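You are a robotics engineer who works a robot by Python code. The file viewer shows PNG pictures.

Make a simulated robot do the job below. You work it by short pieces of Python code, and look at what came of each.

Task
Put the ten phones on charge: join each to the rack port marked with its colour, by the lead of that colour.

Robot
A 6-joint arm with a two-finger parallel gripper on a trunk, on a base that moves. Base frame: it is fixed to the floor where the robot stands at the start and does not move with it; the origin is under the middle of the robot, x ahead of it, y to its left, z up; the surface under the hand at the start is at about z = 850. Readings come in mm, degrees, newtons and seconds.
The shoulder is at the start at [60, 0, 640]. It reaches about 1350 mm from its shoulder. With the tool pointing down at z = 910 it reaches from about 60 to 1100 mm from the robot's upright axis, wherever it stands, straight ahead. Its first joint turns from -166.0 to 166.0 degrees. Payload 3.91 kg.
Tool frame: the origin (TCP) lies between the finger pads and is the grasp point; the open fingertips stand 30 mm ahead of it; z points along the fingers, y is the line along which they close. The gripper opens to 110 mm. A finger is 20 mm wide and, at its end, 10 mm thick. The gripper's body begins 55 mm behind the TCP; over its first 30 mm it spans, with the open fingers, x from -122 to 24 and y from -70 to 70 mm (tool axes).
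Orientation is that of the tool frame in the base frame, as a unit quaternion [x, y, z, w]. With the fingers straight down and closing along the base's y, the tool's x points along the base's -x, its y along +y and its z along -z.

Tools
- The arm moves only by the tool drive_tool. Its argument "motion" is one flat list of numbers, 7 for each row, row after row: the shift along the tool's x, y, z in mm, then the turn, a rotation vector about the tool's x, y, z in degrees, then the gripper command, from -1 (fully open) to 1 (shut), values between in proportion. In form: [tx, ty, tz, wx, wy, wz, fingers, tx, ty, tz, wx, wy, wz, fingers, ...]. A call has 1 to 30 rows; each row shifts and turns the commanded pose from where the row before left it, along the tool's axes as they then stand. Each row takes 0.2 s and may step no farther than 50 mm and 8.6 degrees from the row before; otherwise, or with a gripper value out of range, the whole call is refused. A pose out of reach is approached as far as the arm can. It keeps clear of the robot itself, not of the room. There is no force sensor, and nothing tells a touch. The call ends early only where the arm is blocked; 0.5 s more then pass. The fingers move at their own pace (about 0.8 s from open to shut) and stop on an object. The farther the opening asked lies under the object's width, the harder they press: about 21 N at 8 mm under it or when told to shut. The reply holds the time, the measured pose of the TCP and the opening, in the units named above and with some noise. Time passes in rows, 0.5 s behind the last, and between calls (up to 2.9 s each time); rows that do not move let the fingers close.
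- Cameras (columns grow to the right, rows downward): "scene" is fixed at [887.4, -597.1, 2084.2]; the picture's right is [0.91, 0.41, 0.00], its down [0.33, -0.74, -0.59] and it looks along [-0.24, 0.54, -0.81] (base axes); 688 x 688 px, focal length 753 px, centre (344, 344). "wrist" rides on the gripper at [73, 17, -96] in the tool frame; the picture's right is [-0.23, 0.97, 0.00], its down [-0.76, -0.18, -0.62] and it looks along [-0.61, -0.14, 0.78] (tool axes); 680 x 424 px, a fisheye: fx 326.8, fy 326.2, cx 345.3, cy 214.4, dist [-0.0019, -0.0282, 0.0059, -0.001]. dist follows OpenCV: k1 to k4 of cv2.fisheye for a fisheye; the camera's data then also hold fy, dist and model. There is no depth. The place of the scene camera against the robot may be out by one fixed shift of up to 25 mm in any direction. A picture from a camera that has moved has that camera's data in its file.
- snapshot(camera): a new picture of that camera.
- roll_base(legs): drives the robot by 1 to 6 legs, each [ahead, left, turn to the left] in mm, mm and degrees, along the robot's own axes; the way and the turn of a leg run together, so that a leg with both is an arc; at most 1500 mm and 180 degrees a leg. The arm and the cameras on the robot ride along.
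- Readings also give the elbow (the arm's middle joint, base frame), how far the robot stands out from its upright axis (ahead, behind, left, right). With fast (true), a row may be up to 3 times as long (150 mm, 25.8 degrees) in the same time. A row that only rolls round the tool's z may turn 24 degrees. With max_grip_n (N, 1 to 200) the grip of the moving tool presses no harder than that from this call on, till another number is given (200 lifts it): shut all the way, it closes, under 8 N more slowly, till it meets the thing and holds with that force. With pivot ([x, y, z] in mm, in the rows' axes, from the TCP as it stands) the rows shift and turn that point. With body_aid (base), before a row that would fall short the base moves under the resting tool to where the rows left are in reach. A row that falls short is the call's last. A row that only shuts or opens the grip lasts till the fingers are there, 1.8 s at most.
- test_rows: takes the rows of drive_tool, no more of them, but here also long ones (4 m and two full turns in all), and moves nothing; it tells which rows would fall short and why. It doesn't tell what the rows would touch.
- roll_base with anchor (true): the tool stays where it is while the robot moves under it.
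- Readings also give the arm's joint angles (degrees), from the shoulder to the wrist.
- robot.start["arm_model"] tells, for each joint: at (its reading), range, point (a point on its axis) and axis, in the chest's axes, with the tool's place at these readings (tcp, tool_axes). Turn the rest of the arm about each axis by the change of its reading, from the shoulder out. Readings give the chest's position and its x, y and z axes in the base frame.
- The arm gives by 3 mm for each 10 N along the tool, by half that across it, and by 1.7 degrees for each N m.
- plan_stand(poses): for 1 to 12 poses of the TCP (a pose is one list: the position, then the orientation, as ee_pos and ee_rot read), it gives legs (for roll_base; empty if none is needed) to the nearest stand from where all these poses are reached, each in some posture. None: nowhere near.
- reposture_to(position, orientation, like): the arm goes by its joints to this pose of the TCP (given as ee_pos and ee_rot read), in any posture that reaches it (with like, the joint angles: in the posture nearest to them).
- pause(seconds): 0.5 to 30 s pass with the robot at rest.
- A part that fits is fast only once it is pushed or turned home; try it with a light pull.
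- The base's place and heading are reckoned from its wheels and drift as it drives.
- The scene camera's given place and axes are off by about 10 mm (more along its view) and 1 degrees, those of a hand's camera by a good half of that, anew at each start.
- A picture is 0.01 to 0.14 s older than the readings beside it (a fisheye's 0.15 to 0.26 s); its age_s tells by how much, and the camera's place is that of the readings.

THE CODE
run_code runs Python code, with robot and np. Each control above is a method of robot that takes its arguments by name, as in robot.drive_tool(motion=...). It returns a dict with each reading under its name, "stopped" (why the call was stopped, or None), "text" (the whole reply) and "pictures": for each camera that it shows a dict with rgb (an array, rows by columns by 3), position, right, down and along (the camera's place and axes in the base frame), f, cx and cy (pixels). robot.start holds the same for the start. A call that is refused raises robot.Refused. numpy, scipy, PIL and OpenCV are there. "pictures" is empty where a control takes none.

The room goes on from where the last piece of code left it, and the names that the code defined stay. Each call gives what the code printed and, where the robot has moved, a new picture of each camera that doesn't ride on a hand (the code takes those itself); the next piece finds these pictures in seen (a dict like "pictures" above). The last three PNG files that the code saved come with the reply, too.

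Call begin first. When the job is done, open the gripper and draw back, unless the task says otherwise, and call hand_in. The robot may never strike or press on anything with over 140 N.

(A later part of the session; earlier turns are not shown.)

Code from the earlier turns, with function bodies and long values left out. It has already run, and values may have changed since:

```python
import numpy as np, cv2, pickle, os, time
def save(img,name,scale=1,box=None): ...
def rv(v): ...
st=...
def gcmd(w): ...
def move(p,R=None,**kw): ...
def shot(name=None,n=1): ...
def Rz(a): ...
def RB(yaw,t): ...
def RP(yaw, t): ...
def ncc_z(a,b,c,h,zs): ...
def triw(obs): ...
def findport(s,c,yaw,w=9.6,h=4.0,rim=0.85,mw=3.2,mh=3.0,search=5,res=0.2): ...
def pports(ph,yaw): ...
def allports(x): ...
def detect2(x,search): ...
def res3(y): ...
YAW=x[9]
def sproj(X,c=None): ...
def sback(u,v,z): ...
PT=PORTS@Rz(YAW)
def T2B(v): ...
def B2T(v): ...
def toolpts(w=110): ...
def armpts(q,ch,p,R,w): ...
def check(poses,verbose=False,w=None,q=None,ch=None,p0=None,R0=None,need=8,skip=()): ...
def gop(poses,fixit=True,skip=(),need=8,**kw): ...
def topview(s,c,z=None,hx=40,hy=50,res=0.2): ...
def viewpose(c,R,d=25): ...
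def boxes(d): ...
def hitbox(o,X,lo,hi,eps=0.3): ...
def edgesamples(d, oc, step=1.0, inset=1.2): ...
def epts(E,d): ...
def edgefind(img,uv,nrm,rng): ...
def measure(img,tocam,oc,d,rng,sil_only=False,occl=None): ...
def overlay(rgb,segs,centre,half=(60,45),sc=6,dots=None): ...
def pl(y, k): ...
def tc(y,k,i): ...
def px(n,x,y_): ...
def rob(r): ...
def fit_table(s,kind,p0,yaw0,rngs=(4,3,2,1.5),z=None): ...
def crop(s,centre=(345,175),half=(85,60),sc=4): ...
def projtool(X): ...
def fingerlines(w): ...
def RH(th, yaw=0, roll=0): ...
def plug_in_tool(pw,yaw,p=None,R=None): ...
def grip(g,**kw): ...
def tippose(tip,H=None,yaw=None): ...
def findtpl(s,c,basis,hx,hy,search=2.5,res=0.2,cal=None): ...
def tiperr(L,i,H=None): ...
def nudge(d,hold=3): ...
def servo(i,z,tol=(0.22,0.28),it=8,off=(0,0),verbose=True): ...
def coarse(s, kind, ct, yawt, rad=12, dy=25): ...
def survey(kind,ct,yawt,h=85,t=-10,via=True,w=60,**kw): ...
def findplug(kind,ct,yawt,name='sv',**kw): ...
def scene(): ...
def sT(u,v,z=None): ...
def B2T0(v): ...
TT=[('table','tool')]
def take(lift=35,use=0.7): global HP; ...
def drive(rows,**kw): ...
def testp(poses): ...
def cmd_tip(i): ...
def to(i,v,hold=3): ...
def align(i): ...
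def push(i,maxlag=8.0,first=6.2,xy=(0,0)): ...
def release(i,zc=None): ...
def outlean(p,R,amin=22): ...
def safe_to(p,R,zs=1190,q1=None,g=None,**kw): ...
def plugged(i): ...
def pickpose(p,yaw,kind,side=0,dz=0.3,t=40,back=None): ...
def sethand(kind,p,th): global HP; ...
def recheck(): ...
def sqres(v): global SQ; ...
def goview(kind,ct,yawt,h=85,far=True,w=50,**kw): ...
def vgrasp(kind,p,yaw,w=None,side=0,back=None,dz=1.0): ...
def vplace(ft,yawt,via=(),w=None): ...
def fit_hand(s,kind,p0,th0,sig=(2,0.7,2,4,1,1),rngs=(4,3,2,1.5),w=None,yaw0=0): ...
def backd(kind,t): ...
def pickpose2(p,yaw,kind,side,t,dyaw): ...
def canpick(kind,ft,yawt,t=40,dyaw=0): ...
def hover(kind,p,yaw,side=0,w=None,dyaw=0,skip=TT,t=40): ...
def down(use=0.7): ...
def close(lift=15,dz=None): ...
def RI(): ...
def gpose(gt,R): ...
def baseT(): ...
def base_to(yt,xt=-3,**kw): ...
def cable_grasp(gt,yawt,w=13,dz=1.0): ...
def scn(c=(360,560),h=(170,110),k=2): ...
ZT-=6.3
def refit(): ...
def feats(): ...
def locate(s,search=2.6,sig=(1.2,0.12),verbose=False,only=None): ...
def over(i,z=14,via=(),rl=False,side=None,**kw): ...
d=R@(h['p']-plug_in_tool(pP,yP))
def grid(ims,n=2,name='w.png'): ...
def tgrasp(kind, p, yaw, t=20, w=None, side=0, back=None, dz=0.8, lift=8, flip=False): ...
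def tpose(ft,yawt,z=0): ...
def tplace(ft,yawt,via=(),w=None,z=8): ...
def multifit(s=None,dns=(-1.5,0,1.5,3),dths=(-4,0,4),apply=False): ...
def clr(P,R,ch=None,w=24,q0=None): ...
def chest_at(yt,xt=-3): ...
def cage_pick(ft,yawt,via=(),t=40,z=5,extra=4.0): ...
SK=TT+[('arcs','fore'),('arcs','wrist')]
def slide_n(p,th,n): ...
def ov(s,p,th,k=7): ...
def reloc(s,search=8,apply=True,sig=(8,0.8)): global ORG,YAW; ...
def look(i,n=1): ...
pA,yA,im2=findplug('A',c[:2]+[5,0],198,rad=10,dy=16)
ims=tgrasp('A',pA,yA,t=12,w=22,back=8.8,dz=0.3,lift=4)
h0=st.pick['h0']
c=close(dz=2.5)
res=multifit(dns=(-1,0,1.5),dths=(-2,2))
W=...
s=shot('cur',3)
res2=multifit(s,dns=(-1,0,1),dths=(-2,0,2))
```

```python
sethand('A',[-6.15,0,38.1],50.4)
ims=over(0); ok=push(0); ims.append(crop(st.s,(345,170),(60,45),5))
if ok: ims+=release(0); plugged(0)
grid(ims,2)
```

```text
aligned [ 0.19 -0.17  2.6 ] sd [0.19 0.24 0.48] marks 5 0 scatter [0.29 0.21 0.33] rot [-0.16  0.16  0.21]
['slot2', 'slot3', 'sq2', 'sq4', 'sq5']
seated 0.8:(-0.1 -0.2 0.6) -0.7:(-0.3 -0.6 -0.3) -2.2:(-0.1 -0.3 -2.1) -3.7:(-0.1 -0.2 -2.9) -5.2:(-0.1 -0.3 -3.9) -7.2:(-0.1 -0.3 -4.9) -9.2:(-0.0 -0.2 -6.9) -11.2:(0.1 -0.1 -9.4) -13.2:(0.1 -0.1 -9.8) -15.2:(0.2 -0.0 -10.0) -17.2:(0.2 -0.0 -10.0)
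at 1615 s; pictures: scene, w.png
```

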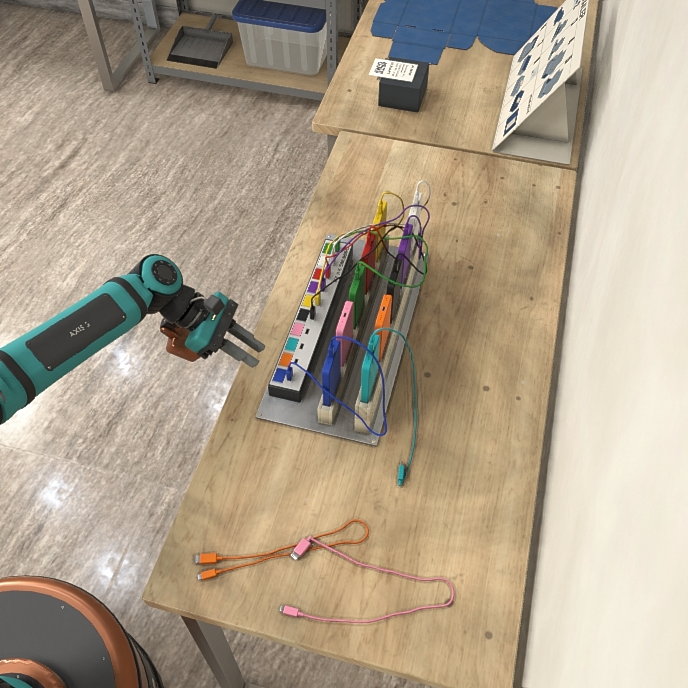

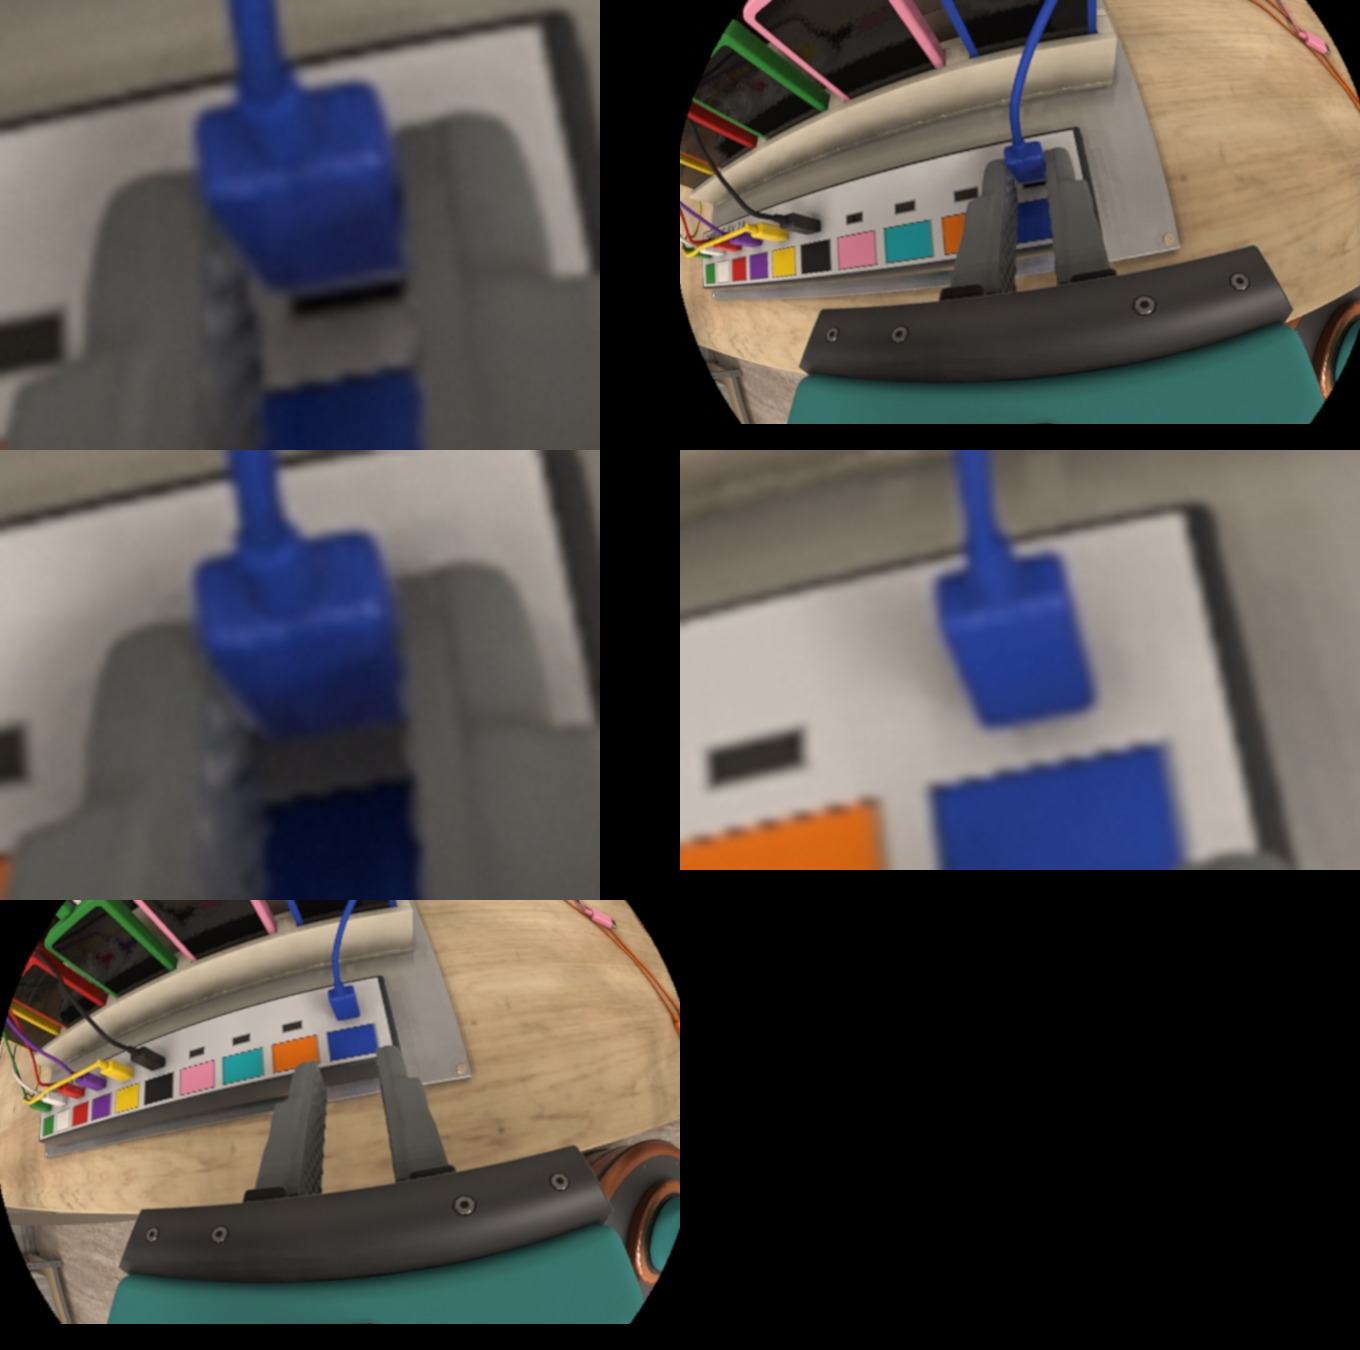

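```python
gop([(T2B([400,-60,1090]),RB(YAW,40))],g=gcmd(50))
safe_to(T2B([712,-150,ZT+90]),RP(YAW-80,0),zs=1200,g=gcmd(50))
print(st.r['joint angles'])
s=shot('tealA',3)
grid([topview(s,(705,-130),z=ZT+15,hx=35,hy=50,res=0.15),s['rgb']],2)
```

```text
[-48.5, 23.1, 0.0, 73.5, -0.1, 82.9, 118.9]
at 1631 s; pictures: scene, w.png
```

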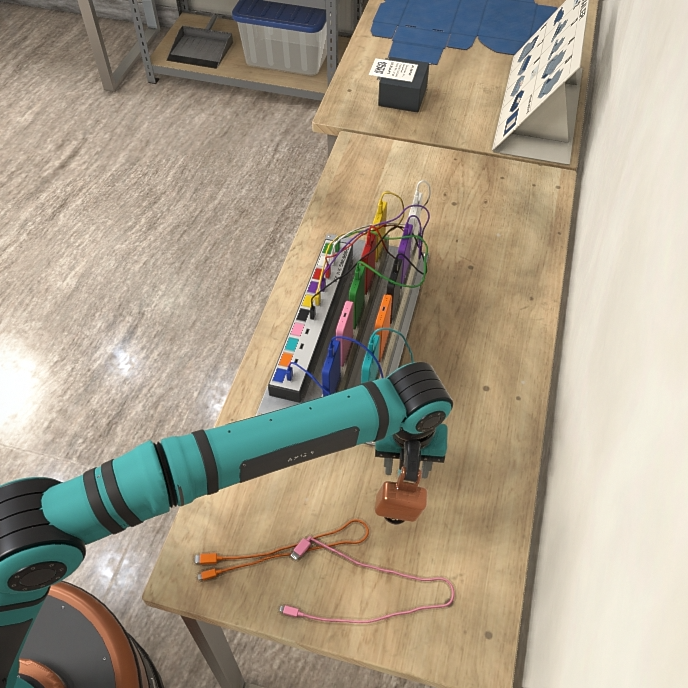

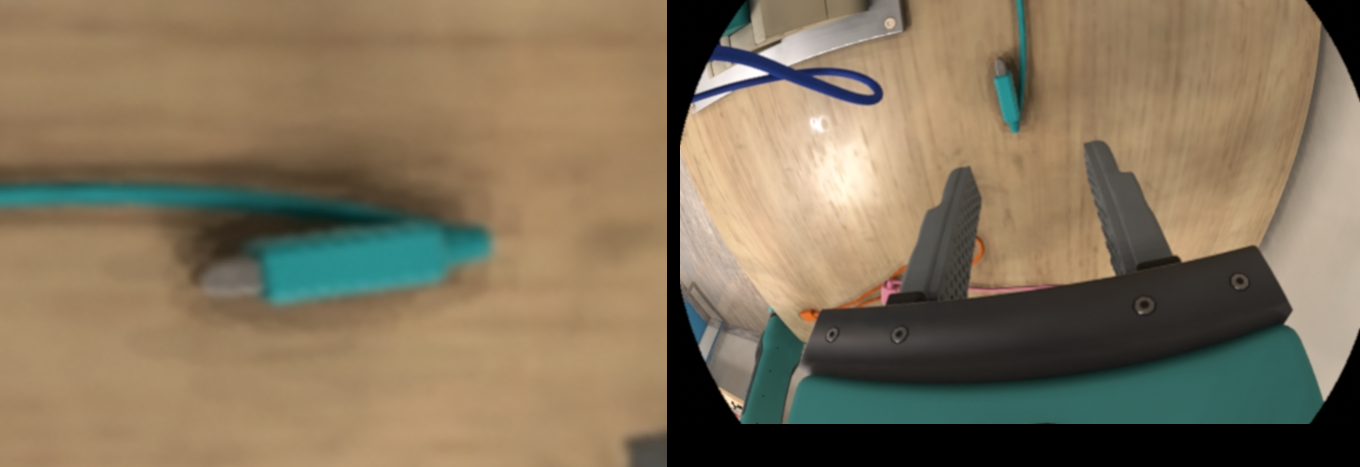

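```python
p=T2B([698.3,-119.8,0]); ims=tgrasp('A',p,YAW+98.3,t=0,w=15,back=6,dz=8.0,lift=10,flip=True)
W=[tpose((680,-150),160,12),tpose((690,-190),215,14),tpose((740,-225),265,14),tpose((815,-255),310,10)]
print(testp(W)); gop(W,skip=TT,step=14,astep=6,hold=3)
s=shot('cur',2); print(st.r['joint angles'])
grid(ims+[s['rgb'],scn((420,490),(100,100),2)],2)
```

```text
opening 8.1
every row is in reach
NOT OK margin 34.4 ikerr 0.0 jump 5.5 q end [ -39.   27.   73.    0.   81. -101.] j7 -101.0 117.0 {('table', 'tool'): 19.3, ('far', 'cam'): 4.2, ('plug15', 'cam'): 35.2}
Traceback (most recent call last):
  File "code194", line 3, in <module>
    print(testp(W)); gop(W,skip=TT,step=14,astep=6,hold=3)
                     ~~~^^^^^^^^^^^^^^^^^^^^^^^^^^^^^^^^^^
RuntimeError: path not ok
at 1635 s; pictures: scene
```

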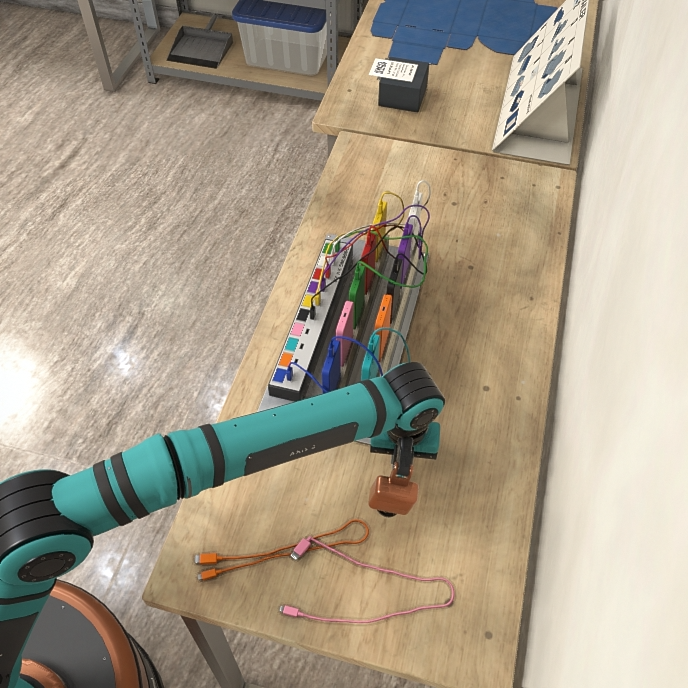

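```python
W=[tpose((760,-180),105,12),tpose((745,-215),160,12),tpose((750,-245),215,14),tpose((780,-265),265,14),tpose((815,-262),310,10)]
print(testp(W)); gop(W,skip=TT,step=14,astep=6,hold=3)
s=shot('cur',2); print(st.r['joint angles'])
grid(ims+[s['rgb'],scn((420,490),(100,100),2)],2)
```

```text
every row is in reach
[-38.8, 26.1, 0.0, 73.2, 0.0, 80.4, -101.7]
at 1647 s; pictures: scene, w.png
```

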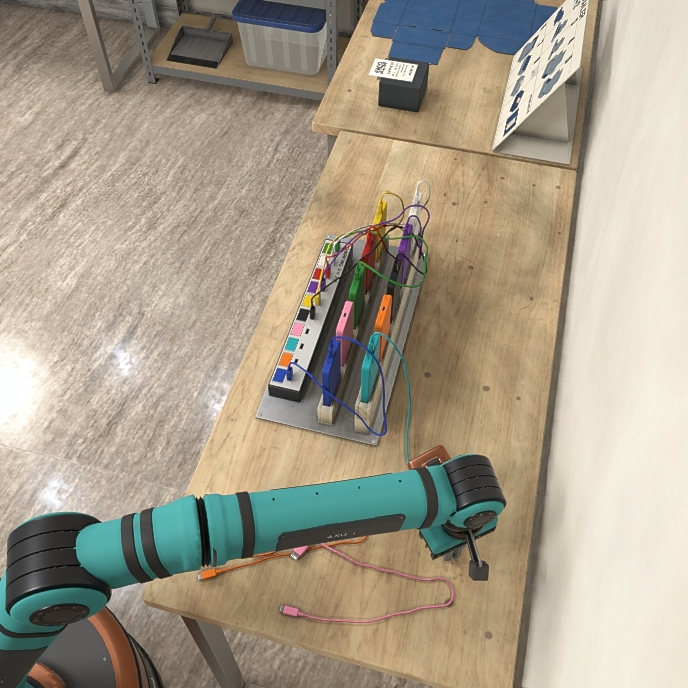

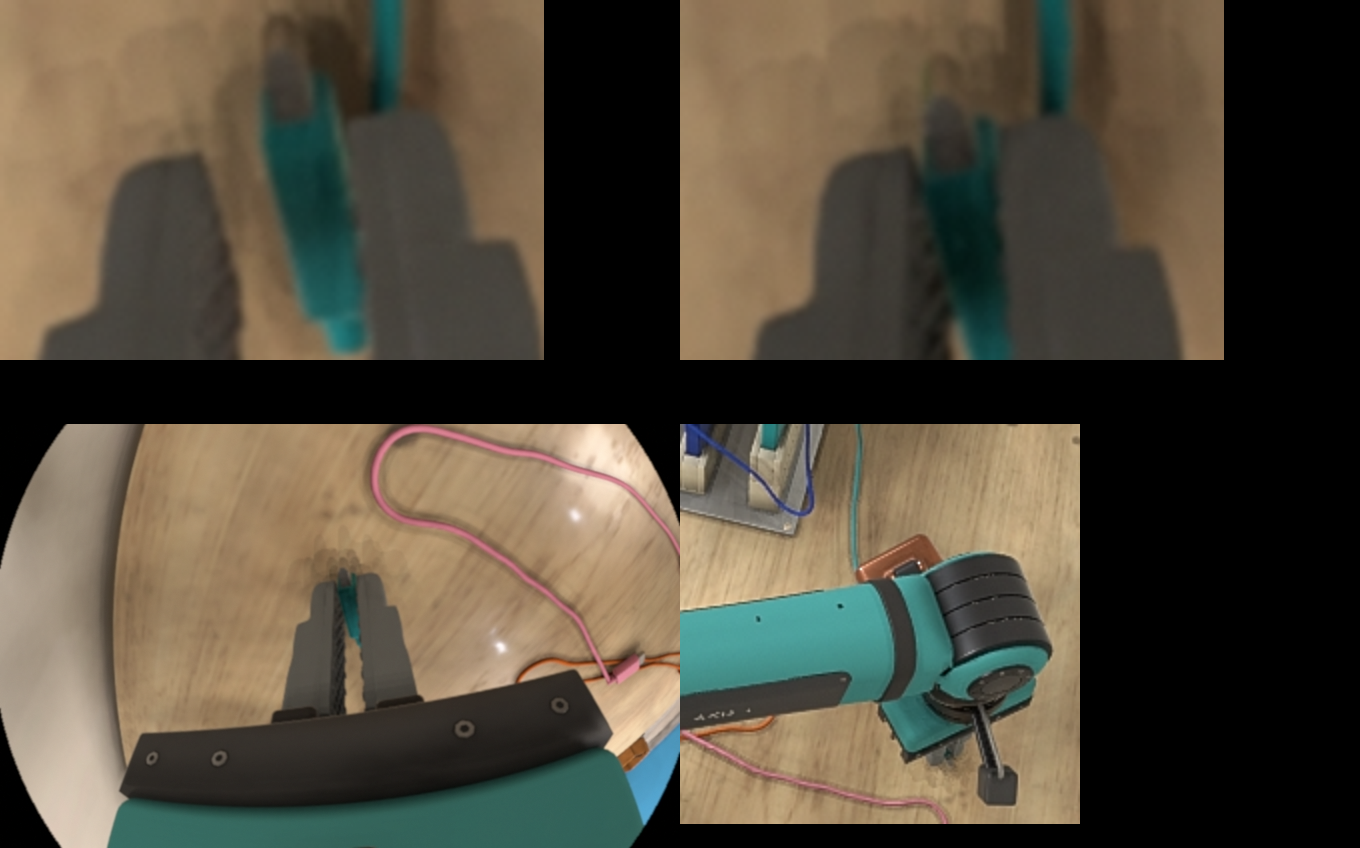

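```python
move(tpose((822,-258),318,0.5)[0],tpose((822,-258),318,0.5)[1],hold=3,step=5); grip(gcmd(30)); drive([[0,0,0,0,0,0,st.g]]*2); move(st.p+[0,0,55],step=15,hold=4)
s=shot('sv',3)
grid([topview(s,(812,-248),hx=35,hy=45,res=0.15),s['rgb']],2)
```

```text
at 1652 s; pictures: scene, w.png
```

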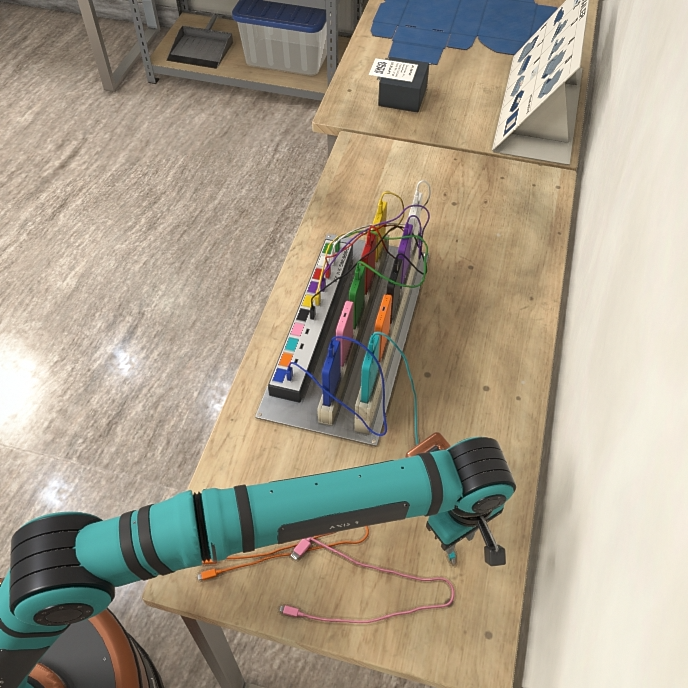

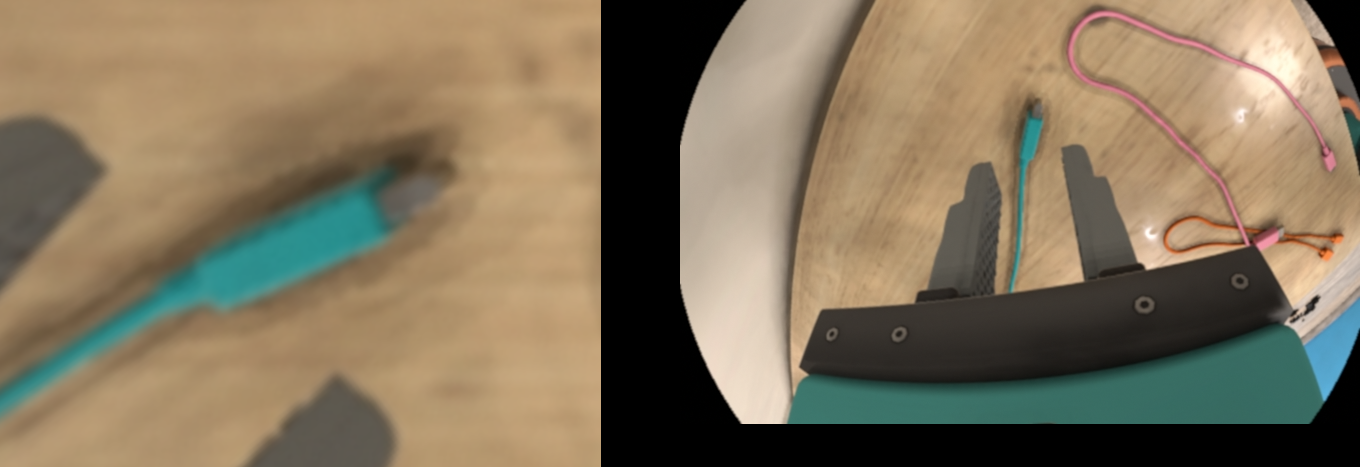

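```python
save(topview(s,(812,-248),z=ZT+15,hx=35,hy=45,res=0.1),'a.png')
```

```text
at 1652 s; pictures: a.png
```

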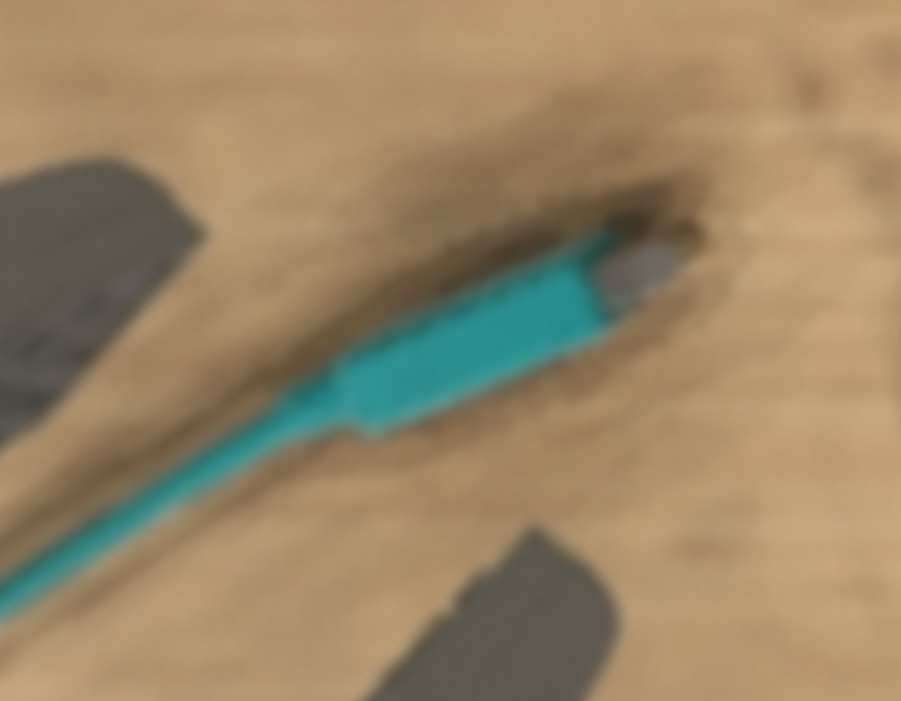

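```python
R=RP(YAW+113.5,0); m=np.array([0.917,0.399,0]); c=np.array([812,-250,ZT+10.5])
gop([gpose(c+[0,0,25],R),gpose(c,R)],g=gcmd(40),skip=TT,step=12,hold=3)
gop([gpose(c+14*m,R),gpose(c+30*m,R)],skip=TT,step=4,hold=3)
gop([gpose(c+20*m+[0,0,55],R)],skip=TT,step=15,hold=4)
s=shot('sv',3)
grid([topview(s,(818,-246),hx=35,hy=45,res=0.15),s['rgb']],2)
```

```text
at 1659 s; pictures: scene, w.png
```

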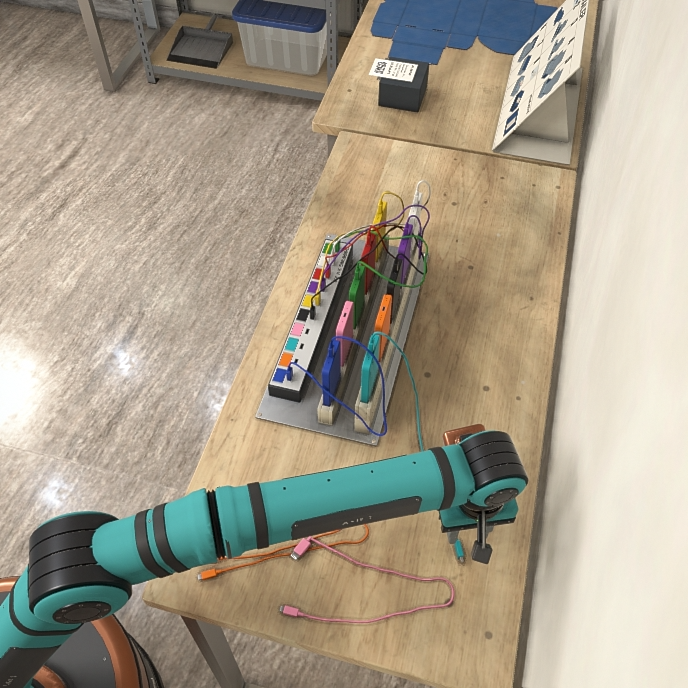

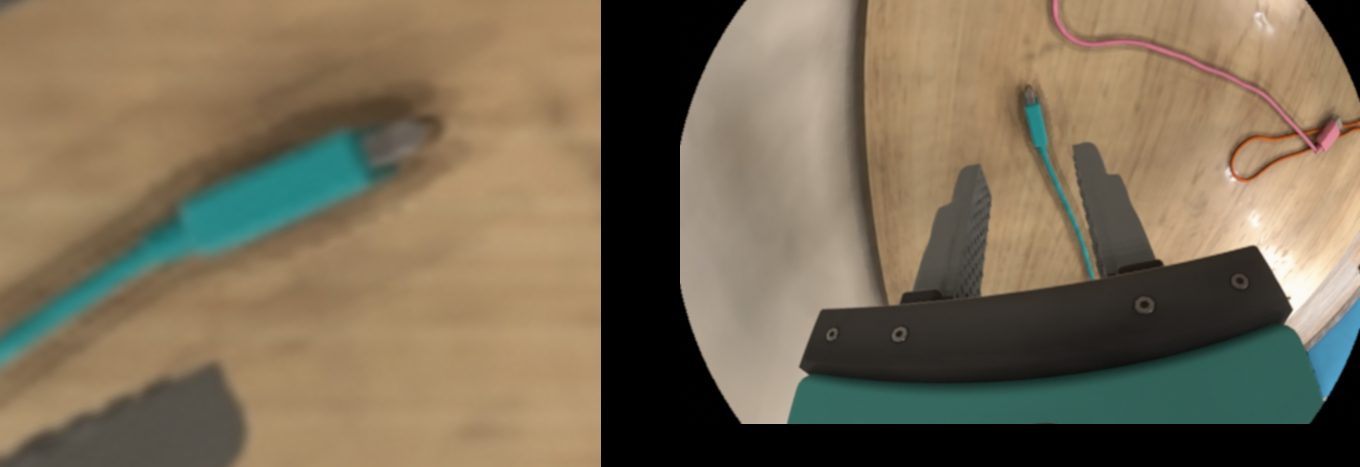

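```python
save(topview(s,(822,-246),z=ZT+15,hx=30,hy=40,res=0.1),'a.png')
def rollpose(ft,yawt,roll,z):
    # roll about the plug's own axis (positive: top toward the plug's left), axis through the plug's centre line
    P,R=tpose(ft,yawt,0); a=Rz(YAW+yawt)[:,0]; c=T2B([ft[0],ft[1],ZT+7.5]); Q=rv(-a*np.radians(roll))
    return c+Q@(P-c)+[0,0,z],Q@R
st.tg=dict(kind='A',p=T2B([829,-257,0]),yaw=YAW-66.5); st.tg['p'][2]=0; st.tg['R']=RP(YAW+113.5,0); st.tg['P']=T2B([829,-257,ZT+30+6])-13*Rz(YAW-66.5)[:,0]
for ft,y0 in(((795,-160),-22),((780,-170),-25)):
    P,R=rollpose(ft,y0,42,6); print(clr(P,R,w=24)[:2],B2T(P-340*R[:,2])); check([(P,R)],True,q=clr(P,R)[0],p0=P,R0=R,skip=TT)
```

```text
(array([ -50.21,   47.85,   43.08,  -22.57,  125.31, -124.91]), (('table', np.str_('upper')), -17.4)) [ 875.32   73.49 1138.15]
NOT OK margin -10.3 ikerr 0.0 jump 0.0 q end [ -50.   48.   43.  -23.  125. -125.] j7 -125.0 -125.0 {('table', 'tool'): -6.4, ('table', 'upper'): -17.4, ('wall', 'cam'): 25.1, ('wall', 'wrist'): 31.6}
(array([ -49.92,   45.61,   47.23,  -20.23,  124.53, -120.98]), (('table', np.str_('upper')), -2.7)) [ 872.42   58.97 1138.15]
NOT OK margin -9.5 ikerr 0.0 jump 0.0 q end [ -50.   46.   47.  -20.  125. -121.] j7 -121.0 -121.0 {('table', 'tool'): -6.4, ('table', 'upper'): -2.7, ('wall', 'cam'): 37.2, ('wall', 'wrist'): 38.4}
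at 1659 s; pictures: a.png
```

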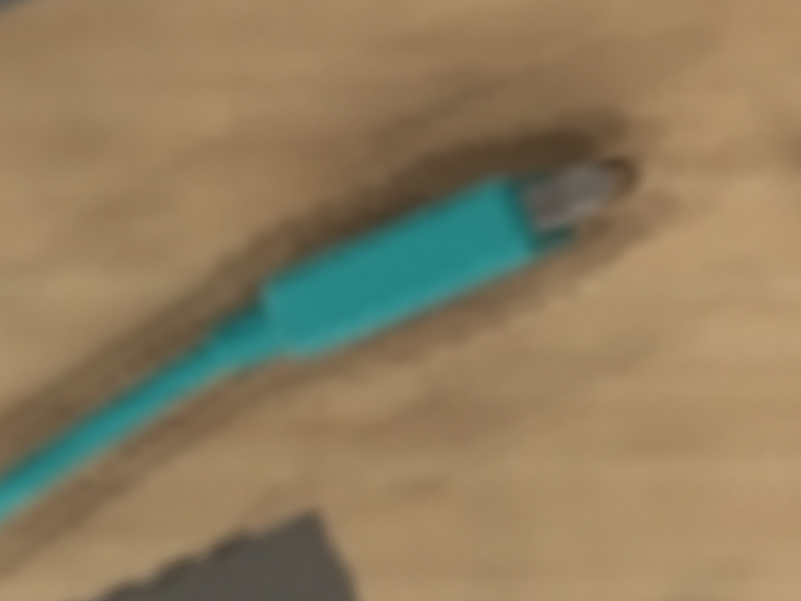

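```python
R=RP(YAW+113.3,0); m=np.array([0.919,0.394,0]); c=np.array([825.1,-246.1,ZT]); z=np.array([0,0,1.])
gop([gpose(c+8*m+30*z,R),gpose(c+10*m+2.5*z,R)],g=gcmd(40),skip=TT,step=10,hold=3)
gop([gpose(c+13*m+2.5*z,R),gpose(c+26*m+12.5*z,R),gpose(c+35*m+12.5*z,R)],skip=TT,step=3,hold=3)
a=crop(shot('cur'),(345,165),(68,45),4)
gop([gpose(c+22*m+60*z,R)],skip=TT,step=15,hold=4)
s=shot('sv',3)
grid([a,topview(s,(830,-244),hx=35,hy=45,res=0.15),s['rgb']],2)
```

```text
at 1668 s; pictures: scene, w.png
```

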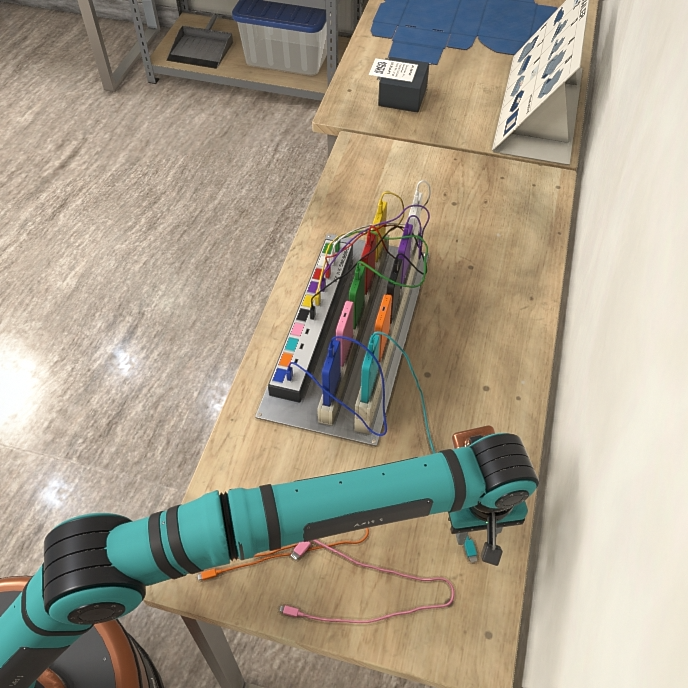

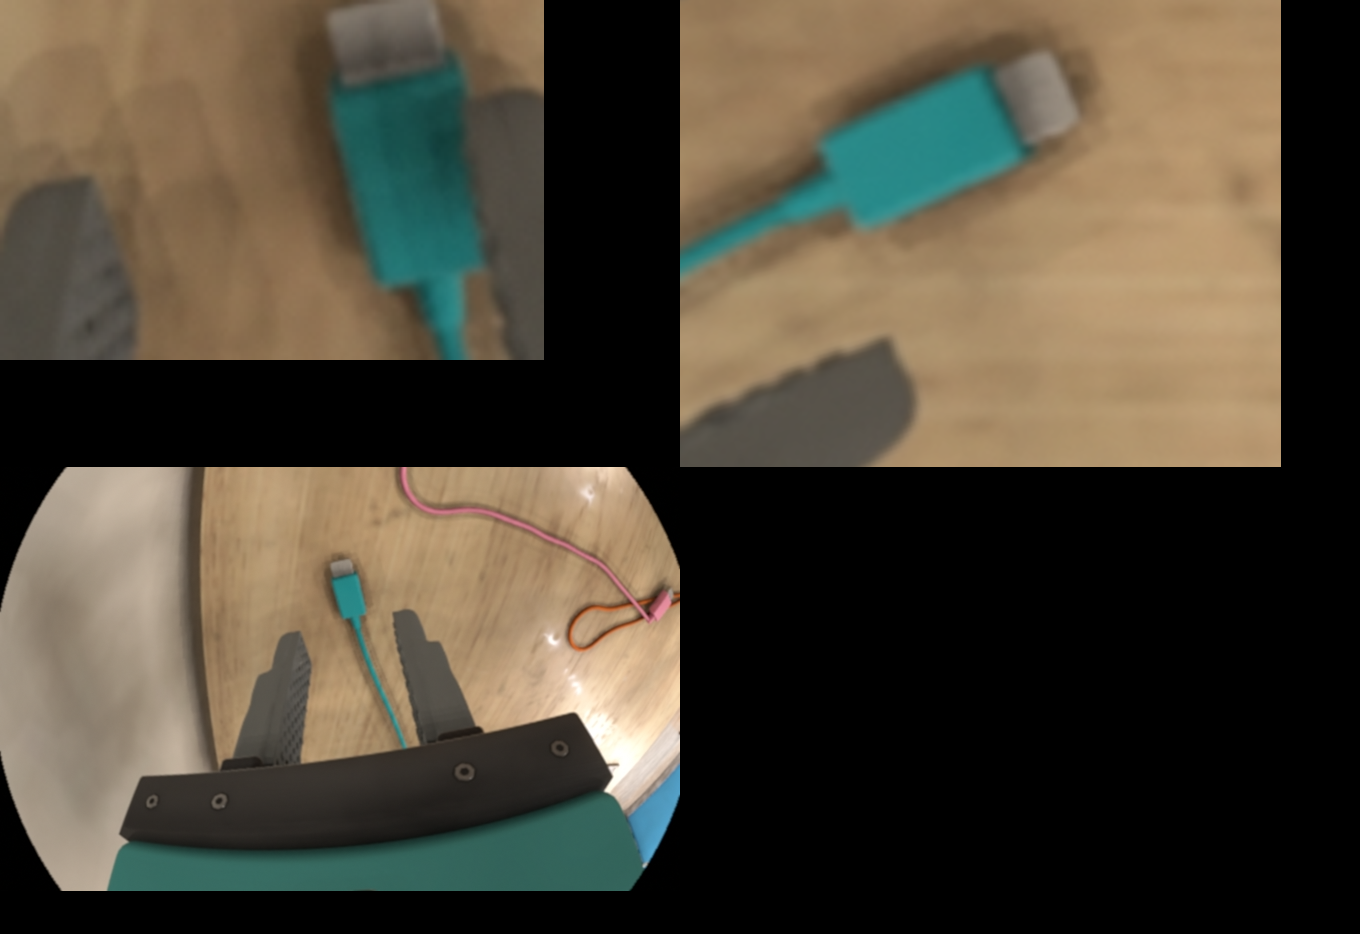

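```python
g0=T2B([770,-240,ZT+100])
gop([(g0,RP(YAW+113,0)),(g0,RP(YAW+50,5)),(g0,RP(YAW-10,8)),(g0,RP(YAW-66,10)),(T2B([835,-240,ZT+85]),RP(YAW-66,10))],skip=TT,astep=8,hold=3,g=gcmd(50))
pP,yP,im=findplug('A',(843,-238),-66,rad=10,dy=12)
for t in (40,37):
  for dy in(0,10,20):
    P,R=pickpose2(pP,yP,'A',0,t,dy); print(t,dy,clr(P,R)[:2])
grid([im],1)
```

```text
plug A front T [ 849.63 -247.26  854.45] yawT -66.2 coarse [ 849.85 -247.48  856.27] -66 92
40 0 (array([-48.26,  34.32,  67.14, -38.54,  90.17, 108.42]), (('table', np.str_('cam')), 33.3))
40 10 (array([-48.52,  31.58,  71.71, -40.27,  82.73, 102.22]), (('table', np.str_('cam')), 33.3))
40 20 (array([-48.51,  28.92,  76.04, -41.51,  75.12,  95.86]), (('table', np.str_('cam')), 33.3))
37 0 (array([-47.7 ,  33.97,  66.97, -35.79,  89.33, 107.65]), (('table', np.str_('cam')), 40.0))
37 10 (array([-47.93,  31.4 ,  71.24, -37.32,  82.27, 100.97]), (('wall', np.str_('tool')), 39.1))
37 20 (array([-47.9 ,  28.91,  75.29, -38.32,  75.07,  94.09]), (('wall', np.str_('tool')), 35.7))
at 1675 s; pictures: scene, w.png
```

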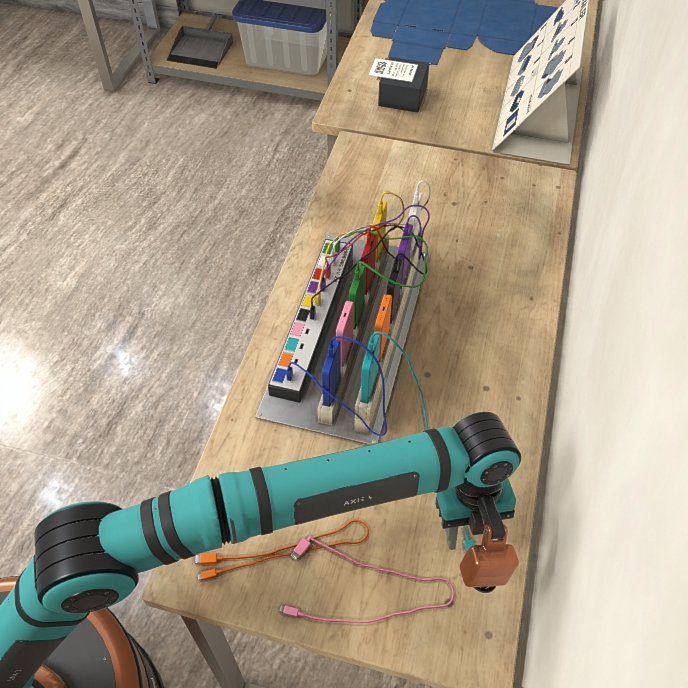

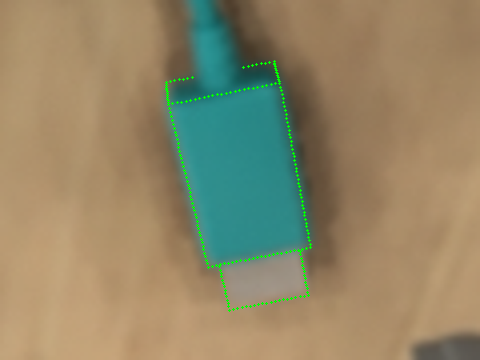

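```python
a=hover('A',pP,yP); b=down(); c=close(dz=float(np.clip(st.pick['gap']+0.3,2.0,3.0))); res=multifit(dns=(-1,0,1.5),dths=(-2,2)); sethand('A',res[0]['p'],50.2)
W=[gpose([825,-235,930],RP(YAW-55,28)),gpose([770,-200,1020],RP(YAW-10,14)),gpose([740,-170,1100],RP(YAW+60,0)),gpose([710,-130,1150],RP(YAW+130,-8)),gpose([640,-80,1170],RB(YAW-12,28)),gpose([580,-20,1160],RI())]
print(testp(W)); gop(W,skip=SK,step=22,hold=2); d=scn((380,370),(100,100),3)
grid([a,b,c,res[0]['im'],d],3)
```

```text
hover: plug seen off by [ 0.04 -1.17 -0.19] yaw 1.0 read [ 0.1  -0.5  -0.71] [-48.2, 33.8, 0.0, 66.5, -38.5, 91.0, 108.0]
before closing: gap 3.5 [-0.    0.34 -1.08  0.58  0.69 -2.59]
opening 15.0 15.0 a 18.5 in hand [ 0.02  0.03 -0.06 -0.27  0.53 -0.53]
26.8 p [-6.69  0.06 39.14] th 49.6 a 18.6 n 3.9 [ 0.61 -0.56]
26.7 p [-6.74  0.04 39.18] th 49.9 a 18.7 n 3.7 [ 0.6  -0.45]
26.4 p [-6.65  0.   39.  ] th 49.9 a 18.5 n 3.8 [ 0.54 -0.45]
24.4 p [-6.45  0.04 38.75] th 47.0 a 18.0 n 4.8 [ 0.16 -0.17]
22.8 p [-5.94 -0.21 39.87] th 47.3 a 18.4 n 3.6 [ 0.13 -0.41]
every row is in reach
NOT OK margin -0.3 ikerr 0.0 jump 4.9 q end [ -73.   14.   69.  -45.   74. -113.] j7 -120.0 104.0 {('table', 'tool'): 30.3}
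Traceback (most recent call last):
  File "code202", line 3, in <module>
    print(testp(W)); gop(W,skip=SK,step=22,hold=2); d=scn((380,370),(100,100),3)
                     ~~~^^^^^^^^^^^^^^^^^^^^^^^^^^
RuntimeError: path not ok
at 1682 s; pictures: scene
```

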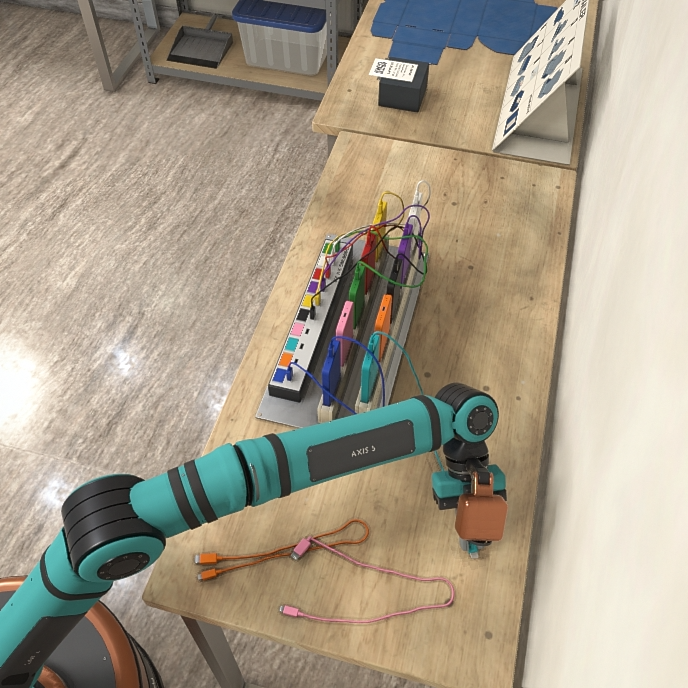

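```python
W=[gpose([825,-235,930],RP(YAW-55,28)),gpose([760,-215,1010],RP(YAW-10,14)),gpose([725,-195,1070],RP(YAW+60,8)),gpose([690,-165,1120],RP(YAW+130,0)),gpose([640,-90,1160],RB(YAW-8,32)),gpose([580,-20,1160],RI())]
print(testp(W)); gop(W,skip=SK,step=22,hold=2); d=scn((380,370),(100,100),3)
grid([a,b,c,res[0]['im'],d],3)
```

```text
every row is in reach
at 1695 s; pictures: scene, w.png
```

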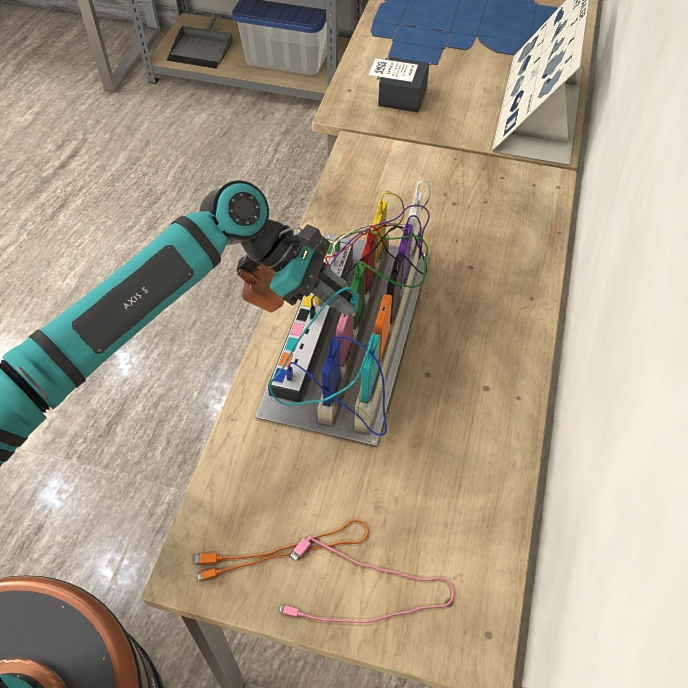

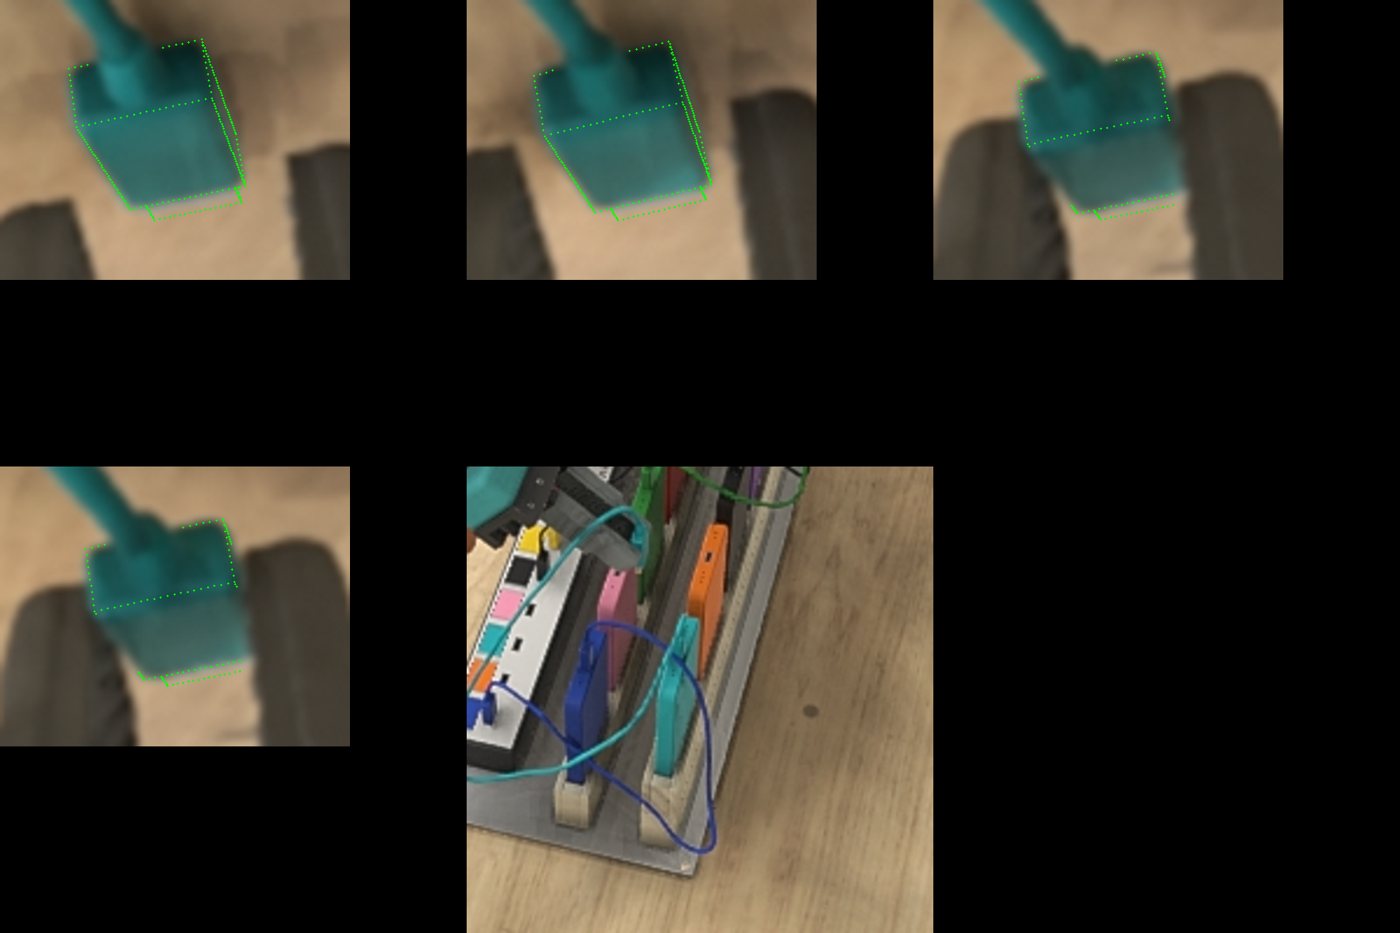

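```python
W=[gpose([560,50,1130],RI()),gpose([500,75,1100],RI())]
gop(W,step=18,hold=3); a=scn((330,370),(100,100),3); s1=shot('cur')
W=[gpose([462,70,1030],RI()),tippose(T2B(PT[2]+[0,0,60]))]
gop(W,step=15,hold=3); b=scn((330,370),(100,100),3); s=shot('cur',3)
grid([a,b,s1['rgb'],s['rgb']],2)
```

```text
at 1703 s; pictures: scene, w.png
```

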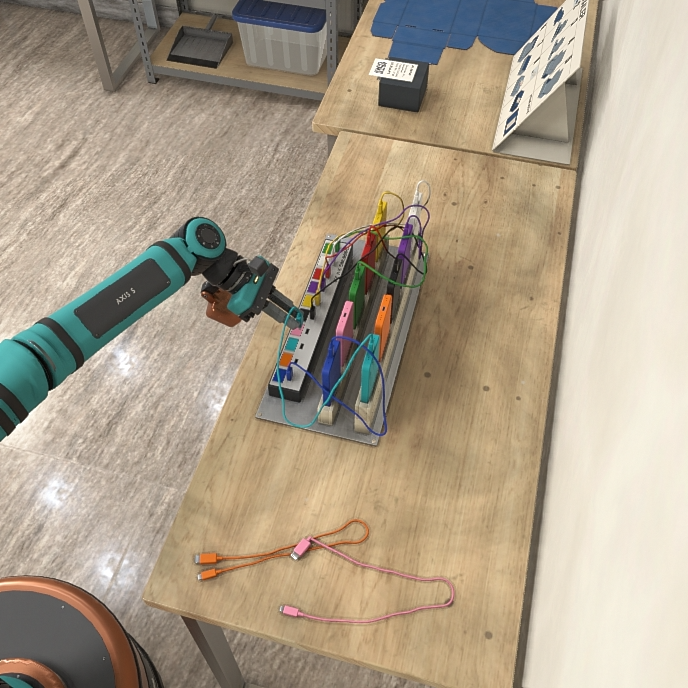

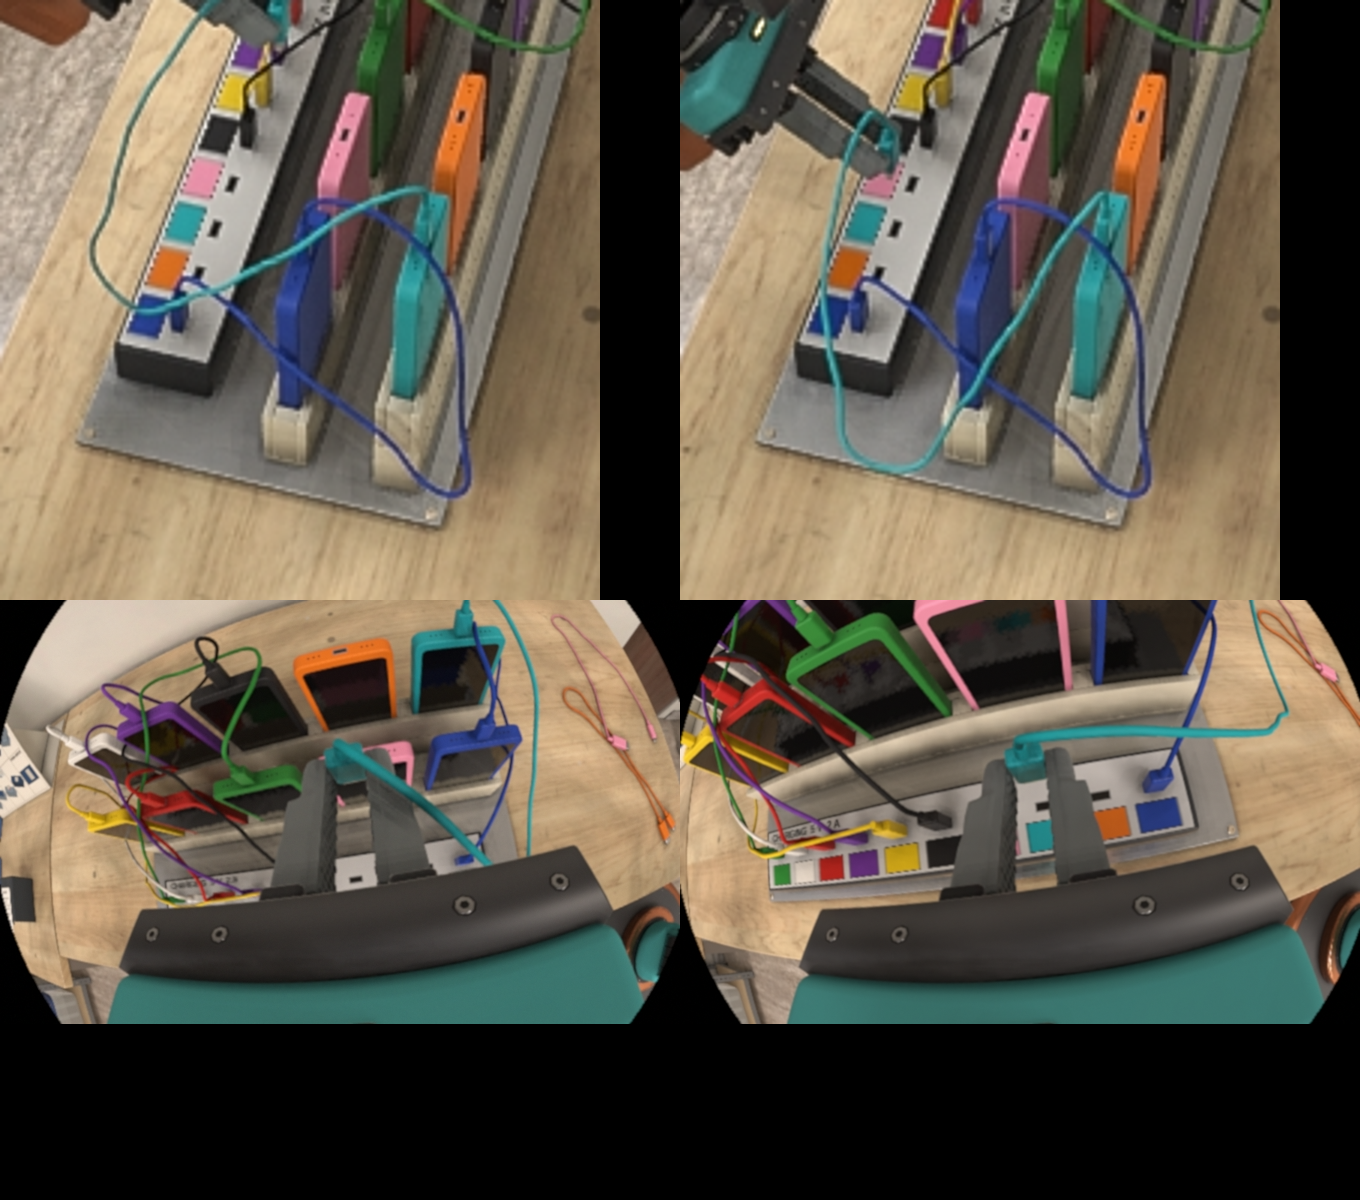

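```python
res=multifit(s,dns=(-1,0,1),dths=(-2,0,2)); reloc(s,sig=(8,0.12))
sethand('A',res[0]['p'],50.0)
gop([tippose(T2B(PT[2]+[42,0,55])),tippose(T2B(PT[2]+[42,0,12]))],step=12,hold=3,skip=[('near','tool'),('hold','tool')]); a=scn((330,370),(100,100),2)
ims=over(2); ok=push(2); ims.append(crop(st.s,(345,170),(60,45),5))
if ok: ims+=release(2); plugged(2)
grid(ims+[a],2)
```

```text
30.0 p [-6.94 -0.01 39.03] th 52.5 a 18.9 n 3.2 [ 0.64 -0.24]
30.0 p [-7.    0.   39.13] th 52.5 a 19.0 n 3.1 [ 0.69 -0.2 ]
28.4 p [-6.78  0.13 38.88] th 48.6 a 18.5 n 4.4 [ 0.45 -0.21]
28.2 p [-6.84  0.11 38.99] th 48.6 a 18.6 n 4.4 [ 0.53 -0.16]
27.7 p [-6.79  0.11 38.88] th 48.7 a 18.5 n 4.4 [ 0.5 -0.2]
reloc shift [-0.95  0.49  0.73  0.02  0.   -0.07] marks 5 0
aligned [ 0.37 -0.05  2.36] sd [0.07 0.06 0.16] marks 6 0 scatter [0.16 0.15 0.31] rot [-0.11 -0.31 -0.03]
['slot1', 'sq0', 'sq4', 'sq5', 'sq6', 'sq7']
seated 0.8:(-0.4 0.2 1.5) -0.7:(0.3 0.2 0.4) -2.2:(0.0 -0.1 -1.0) -3.7:(0.1 -0.0 -2.4) -5.2:(0.1 0.1 -3.0) -7.2:(0.0 -0.0 -4.1) -9.2:(0.1 0.0 -4.9) -11.2:(0.0 0.1 -5.8) -13.2:(0.1 -0.1 -9.2) -15.2:(0.1 -0.0 -9.8) -17.2:(0.1 -0.0 -9.9)
at 1725 s; pictures: scene, w.png
```

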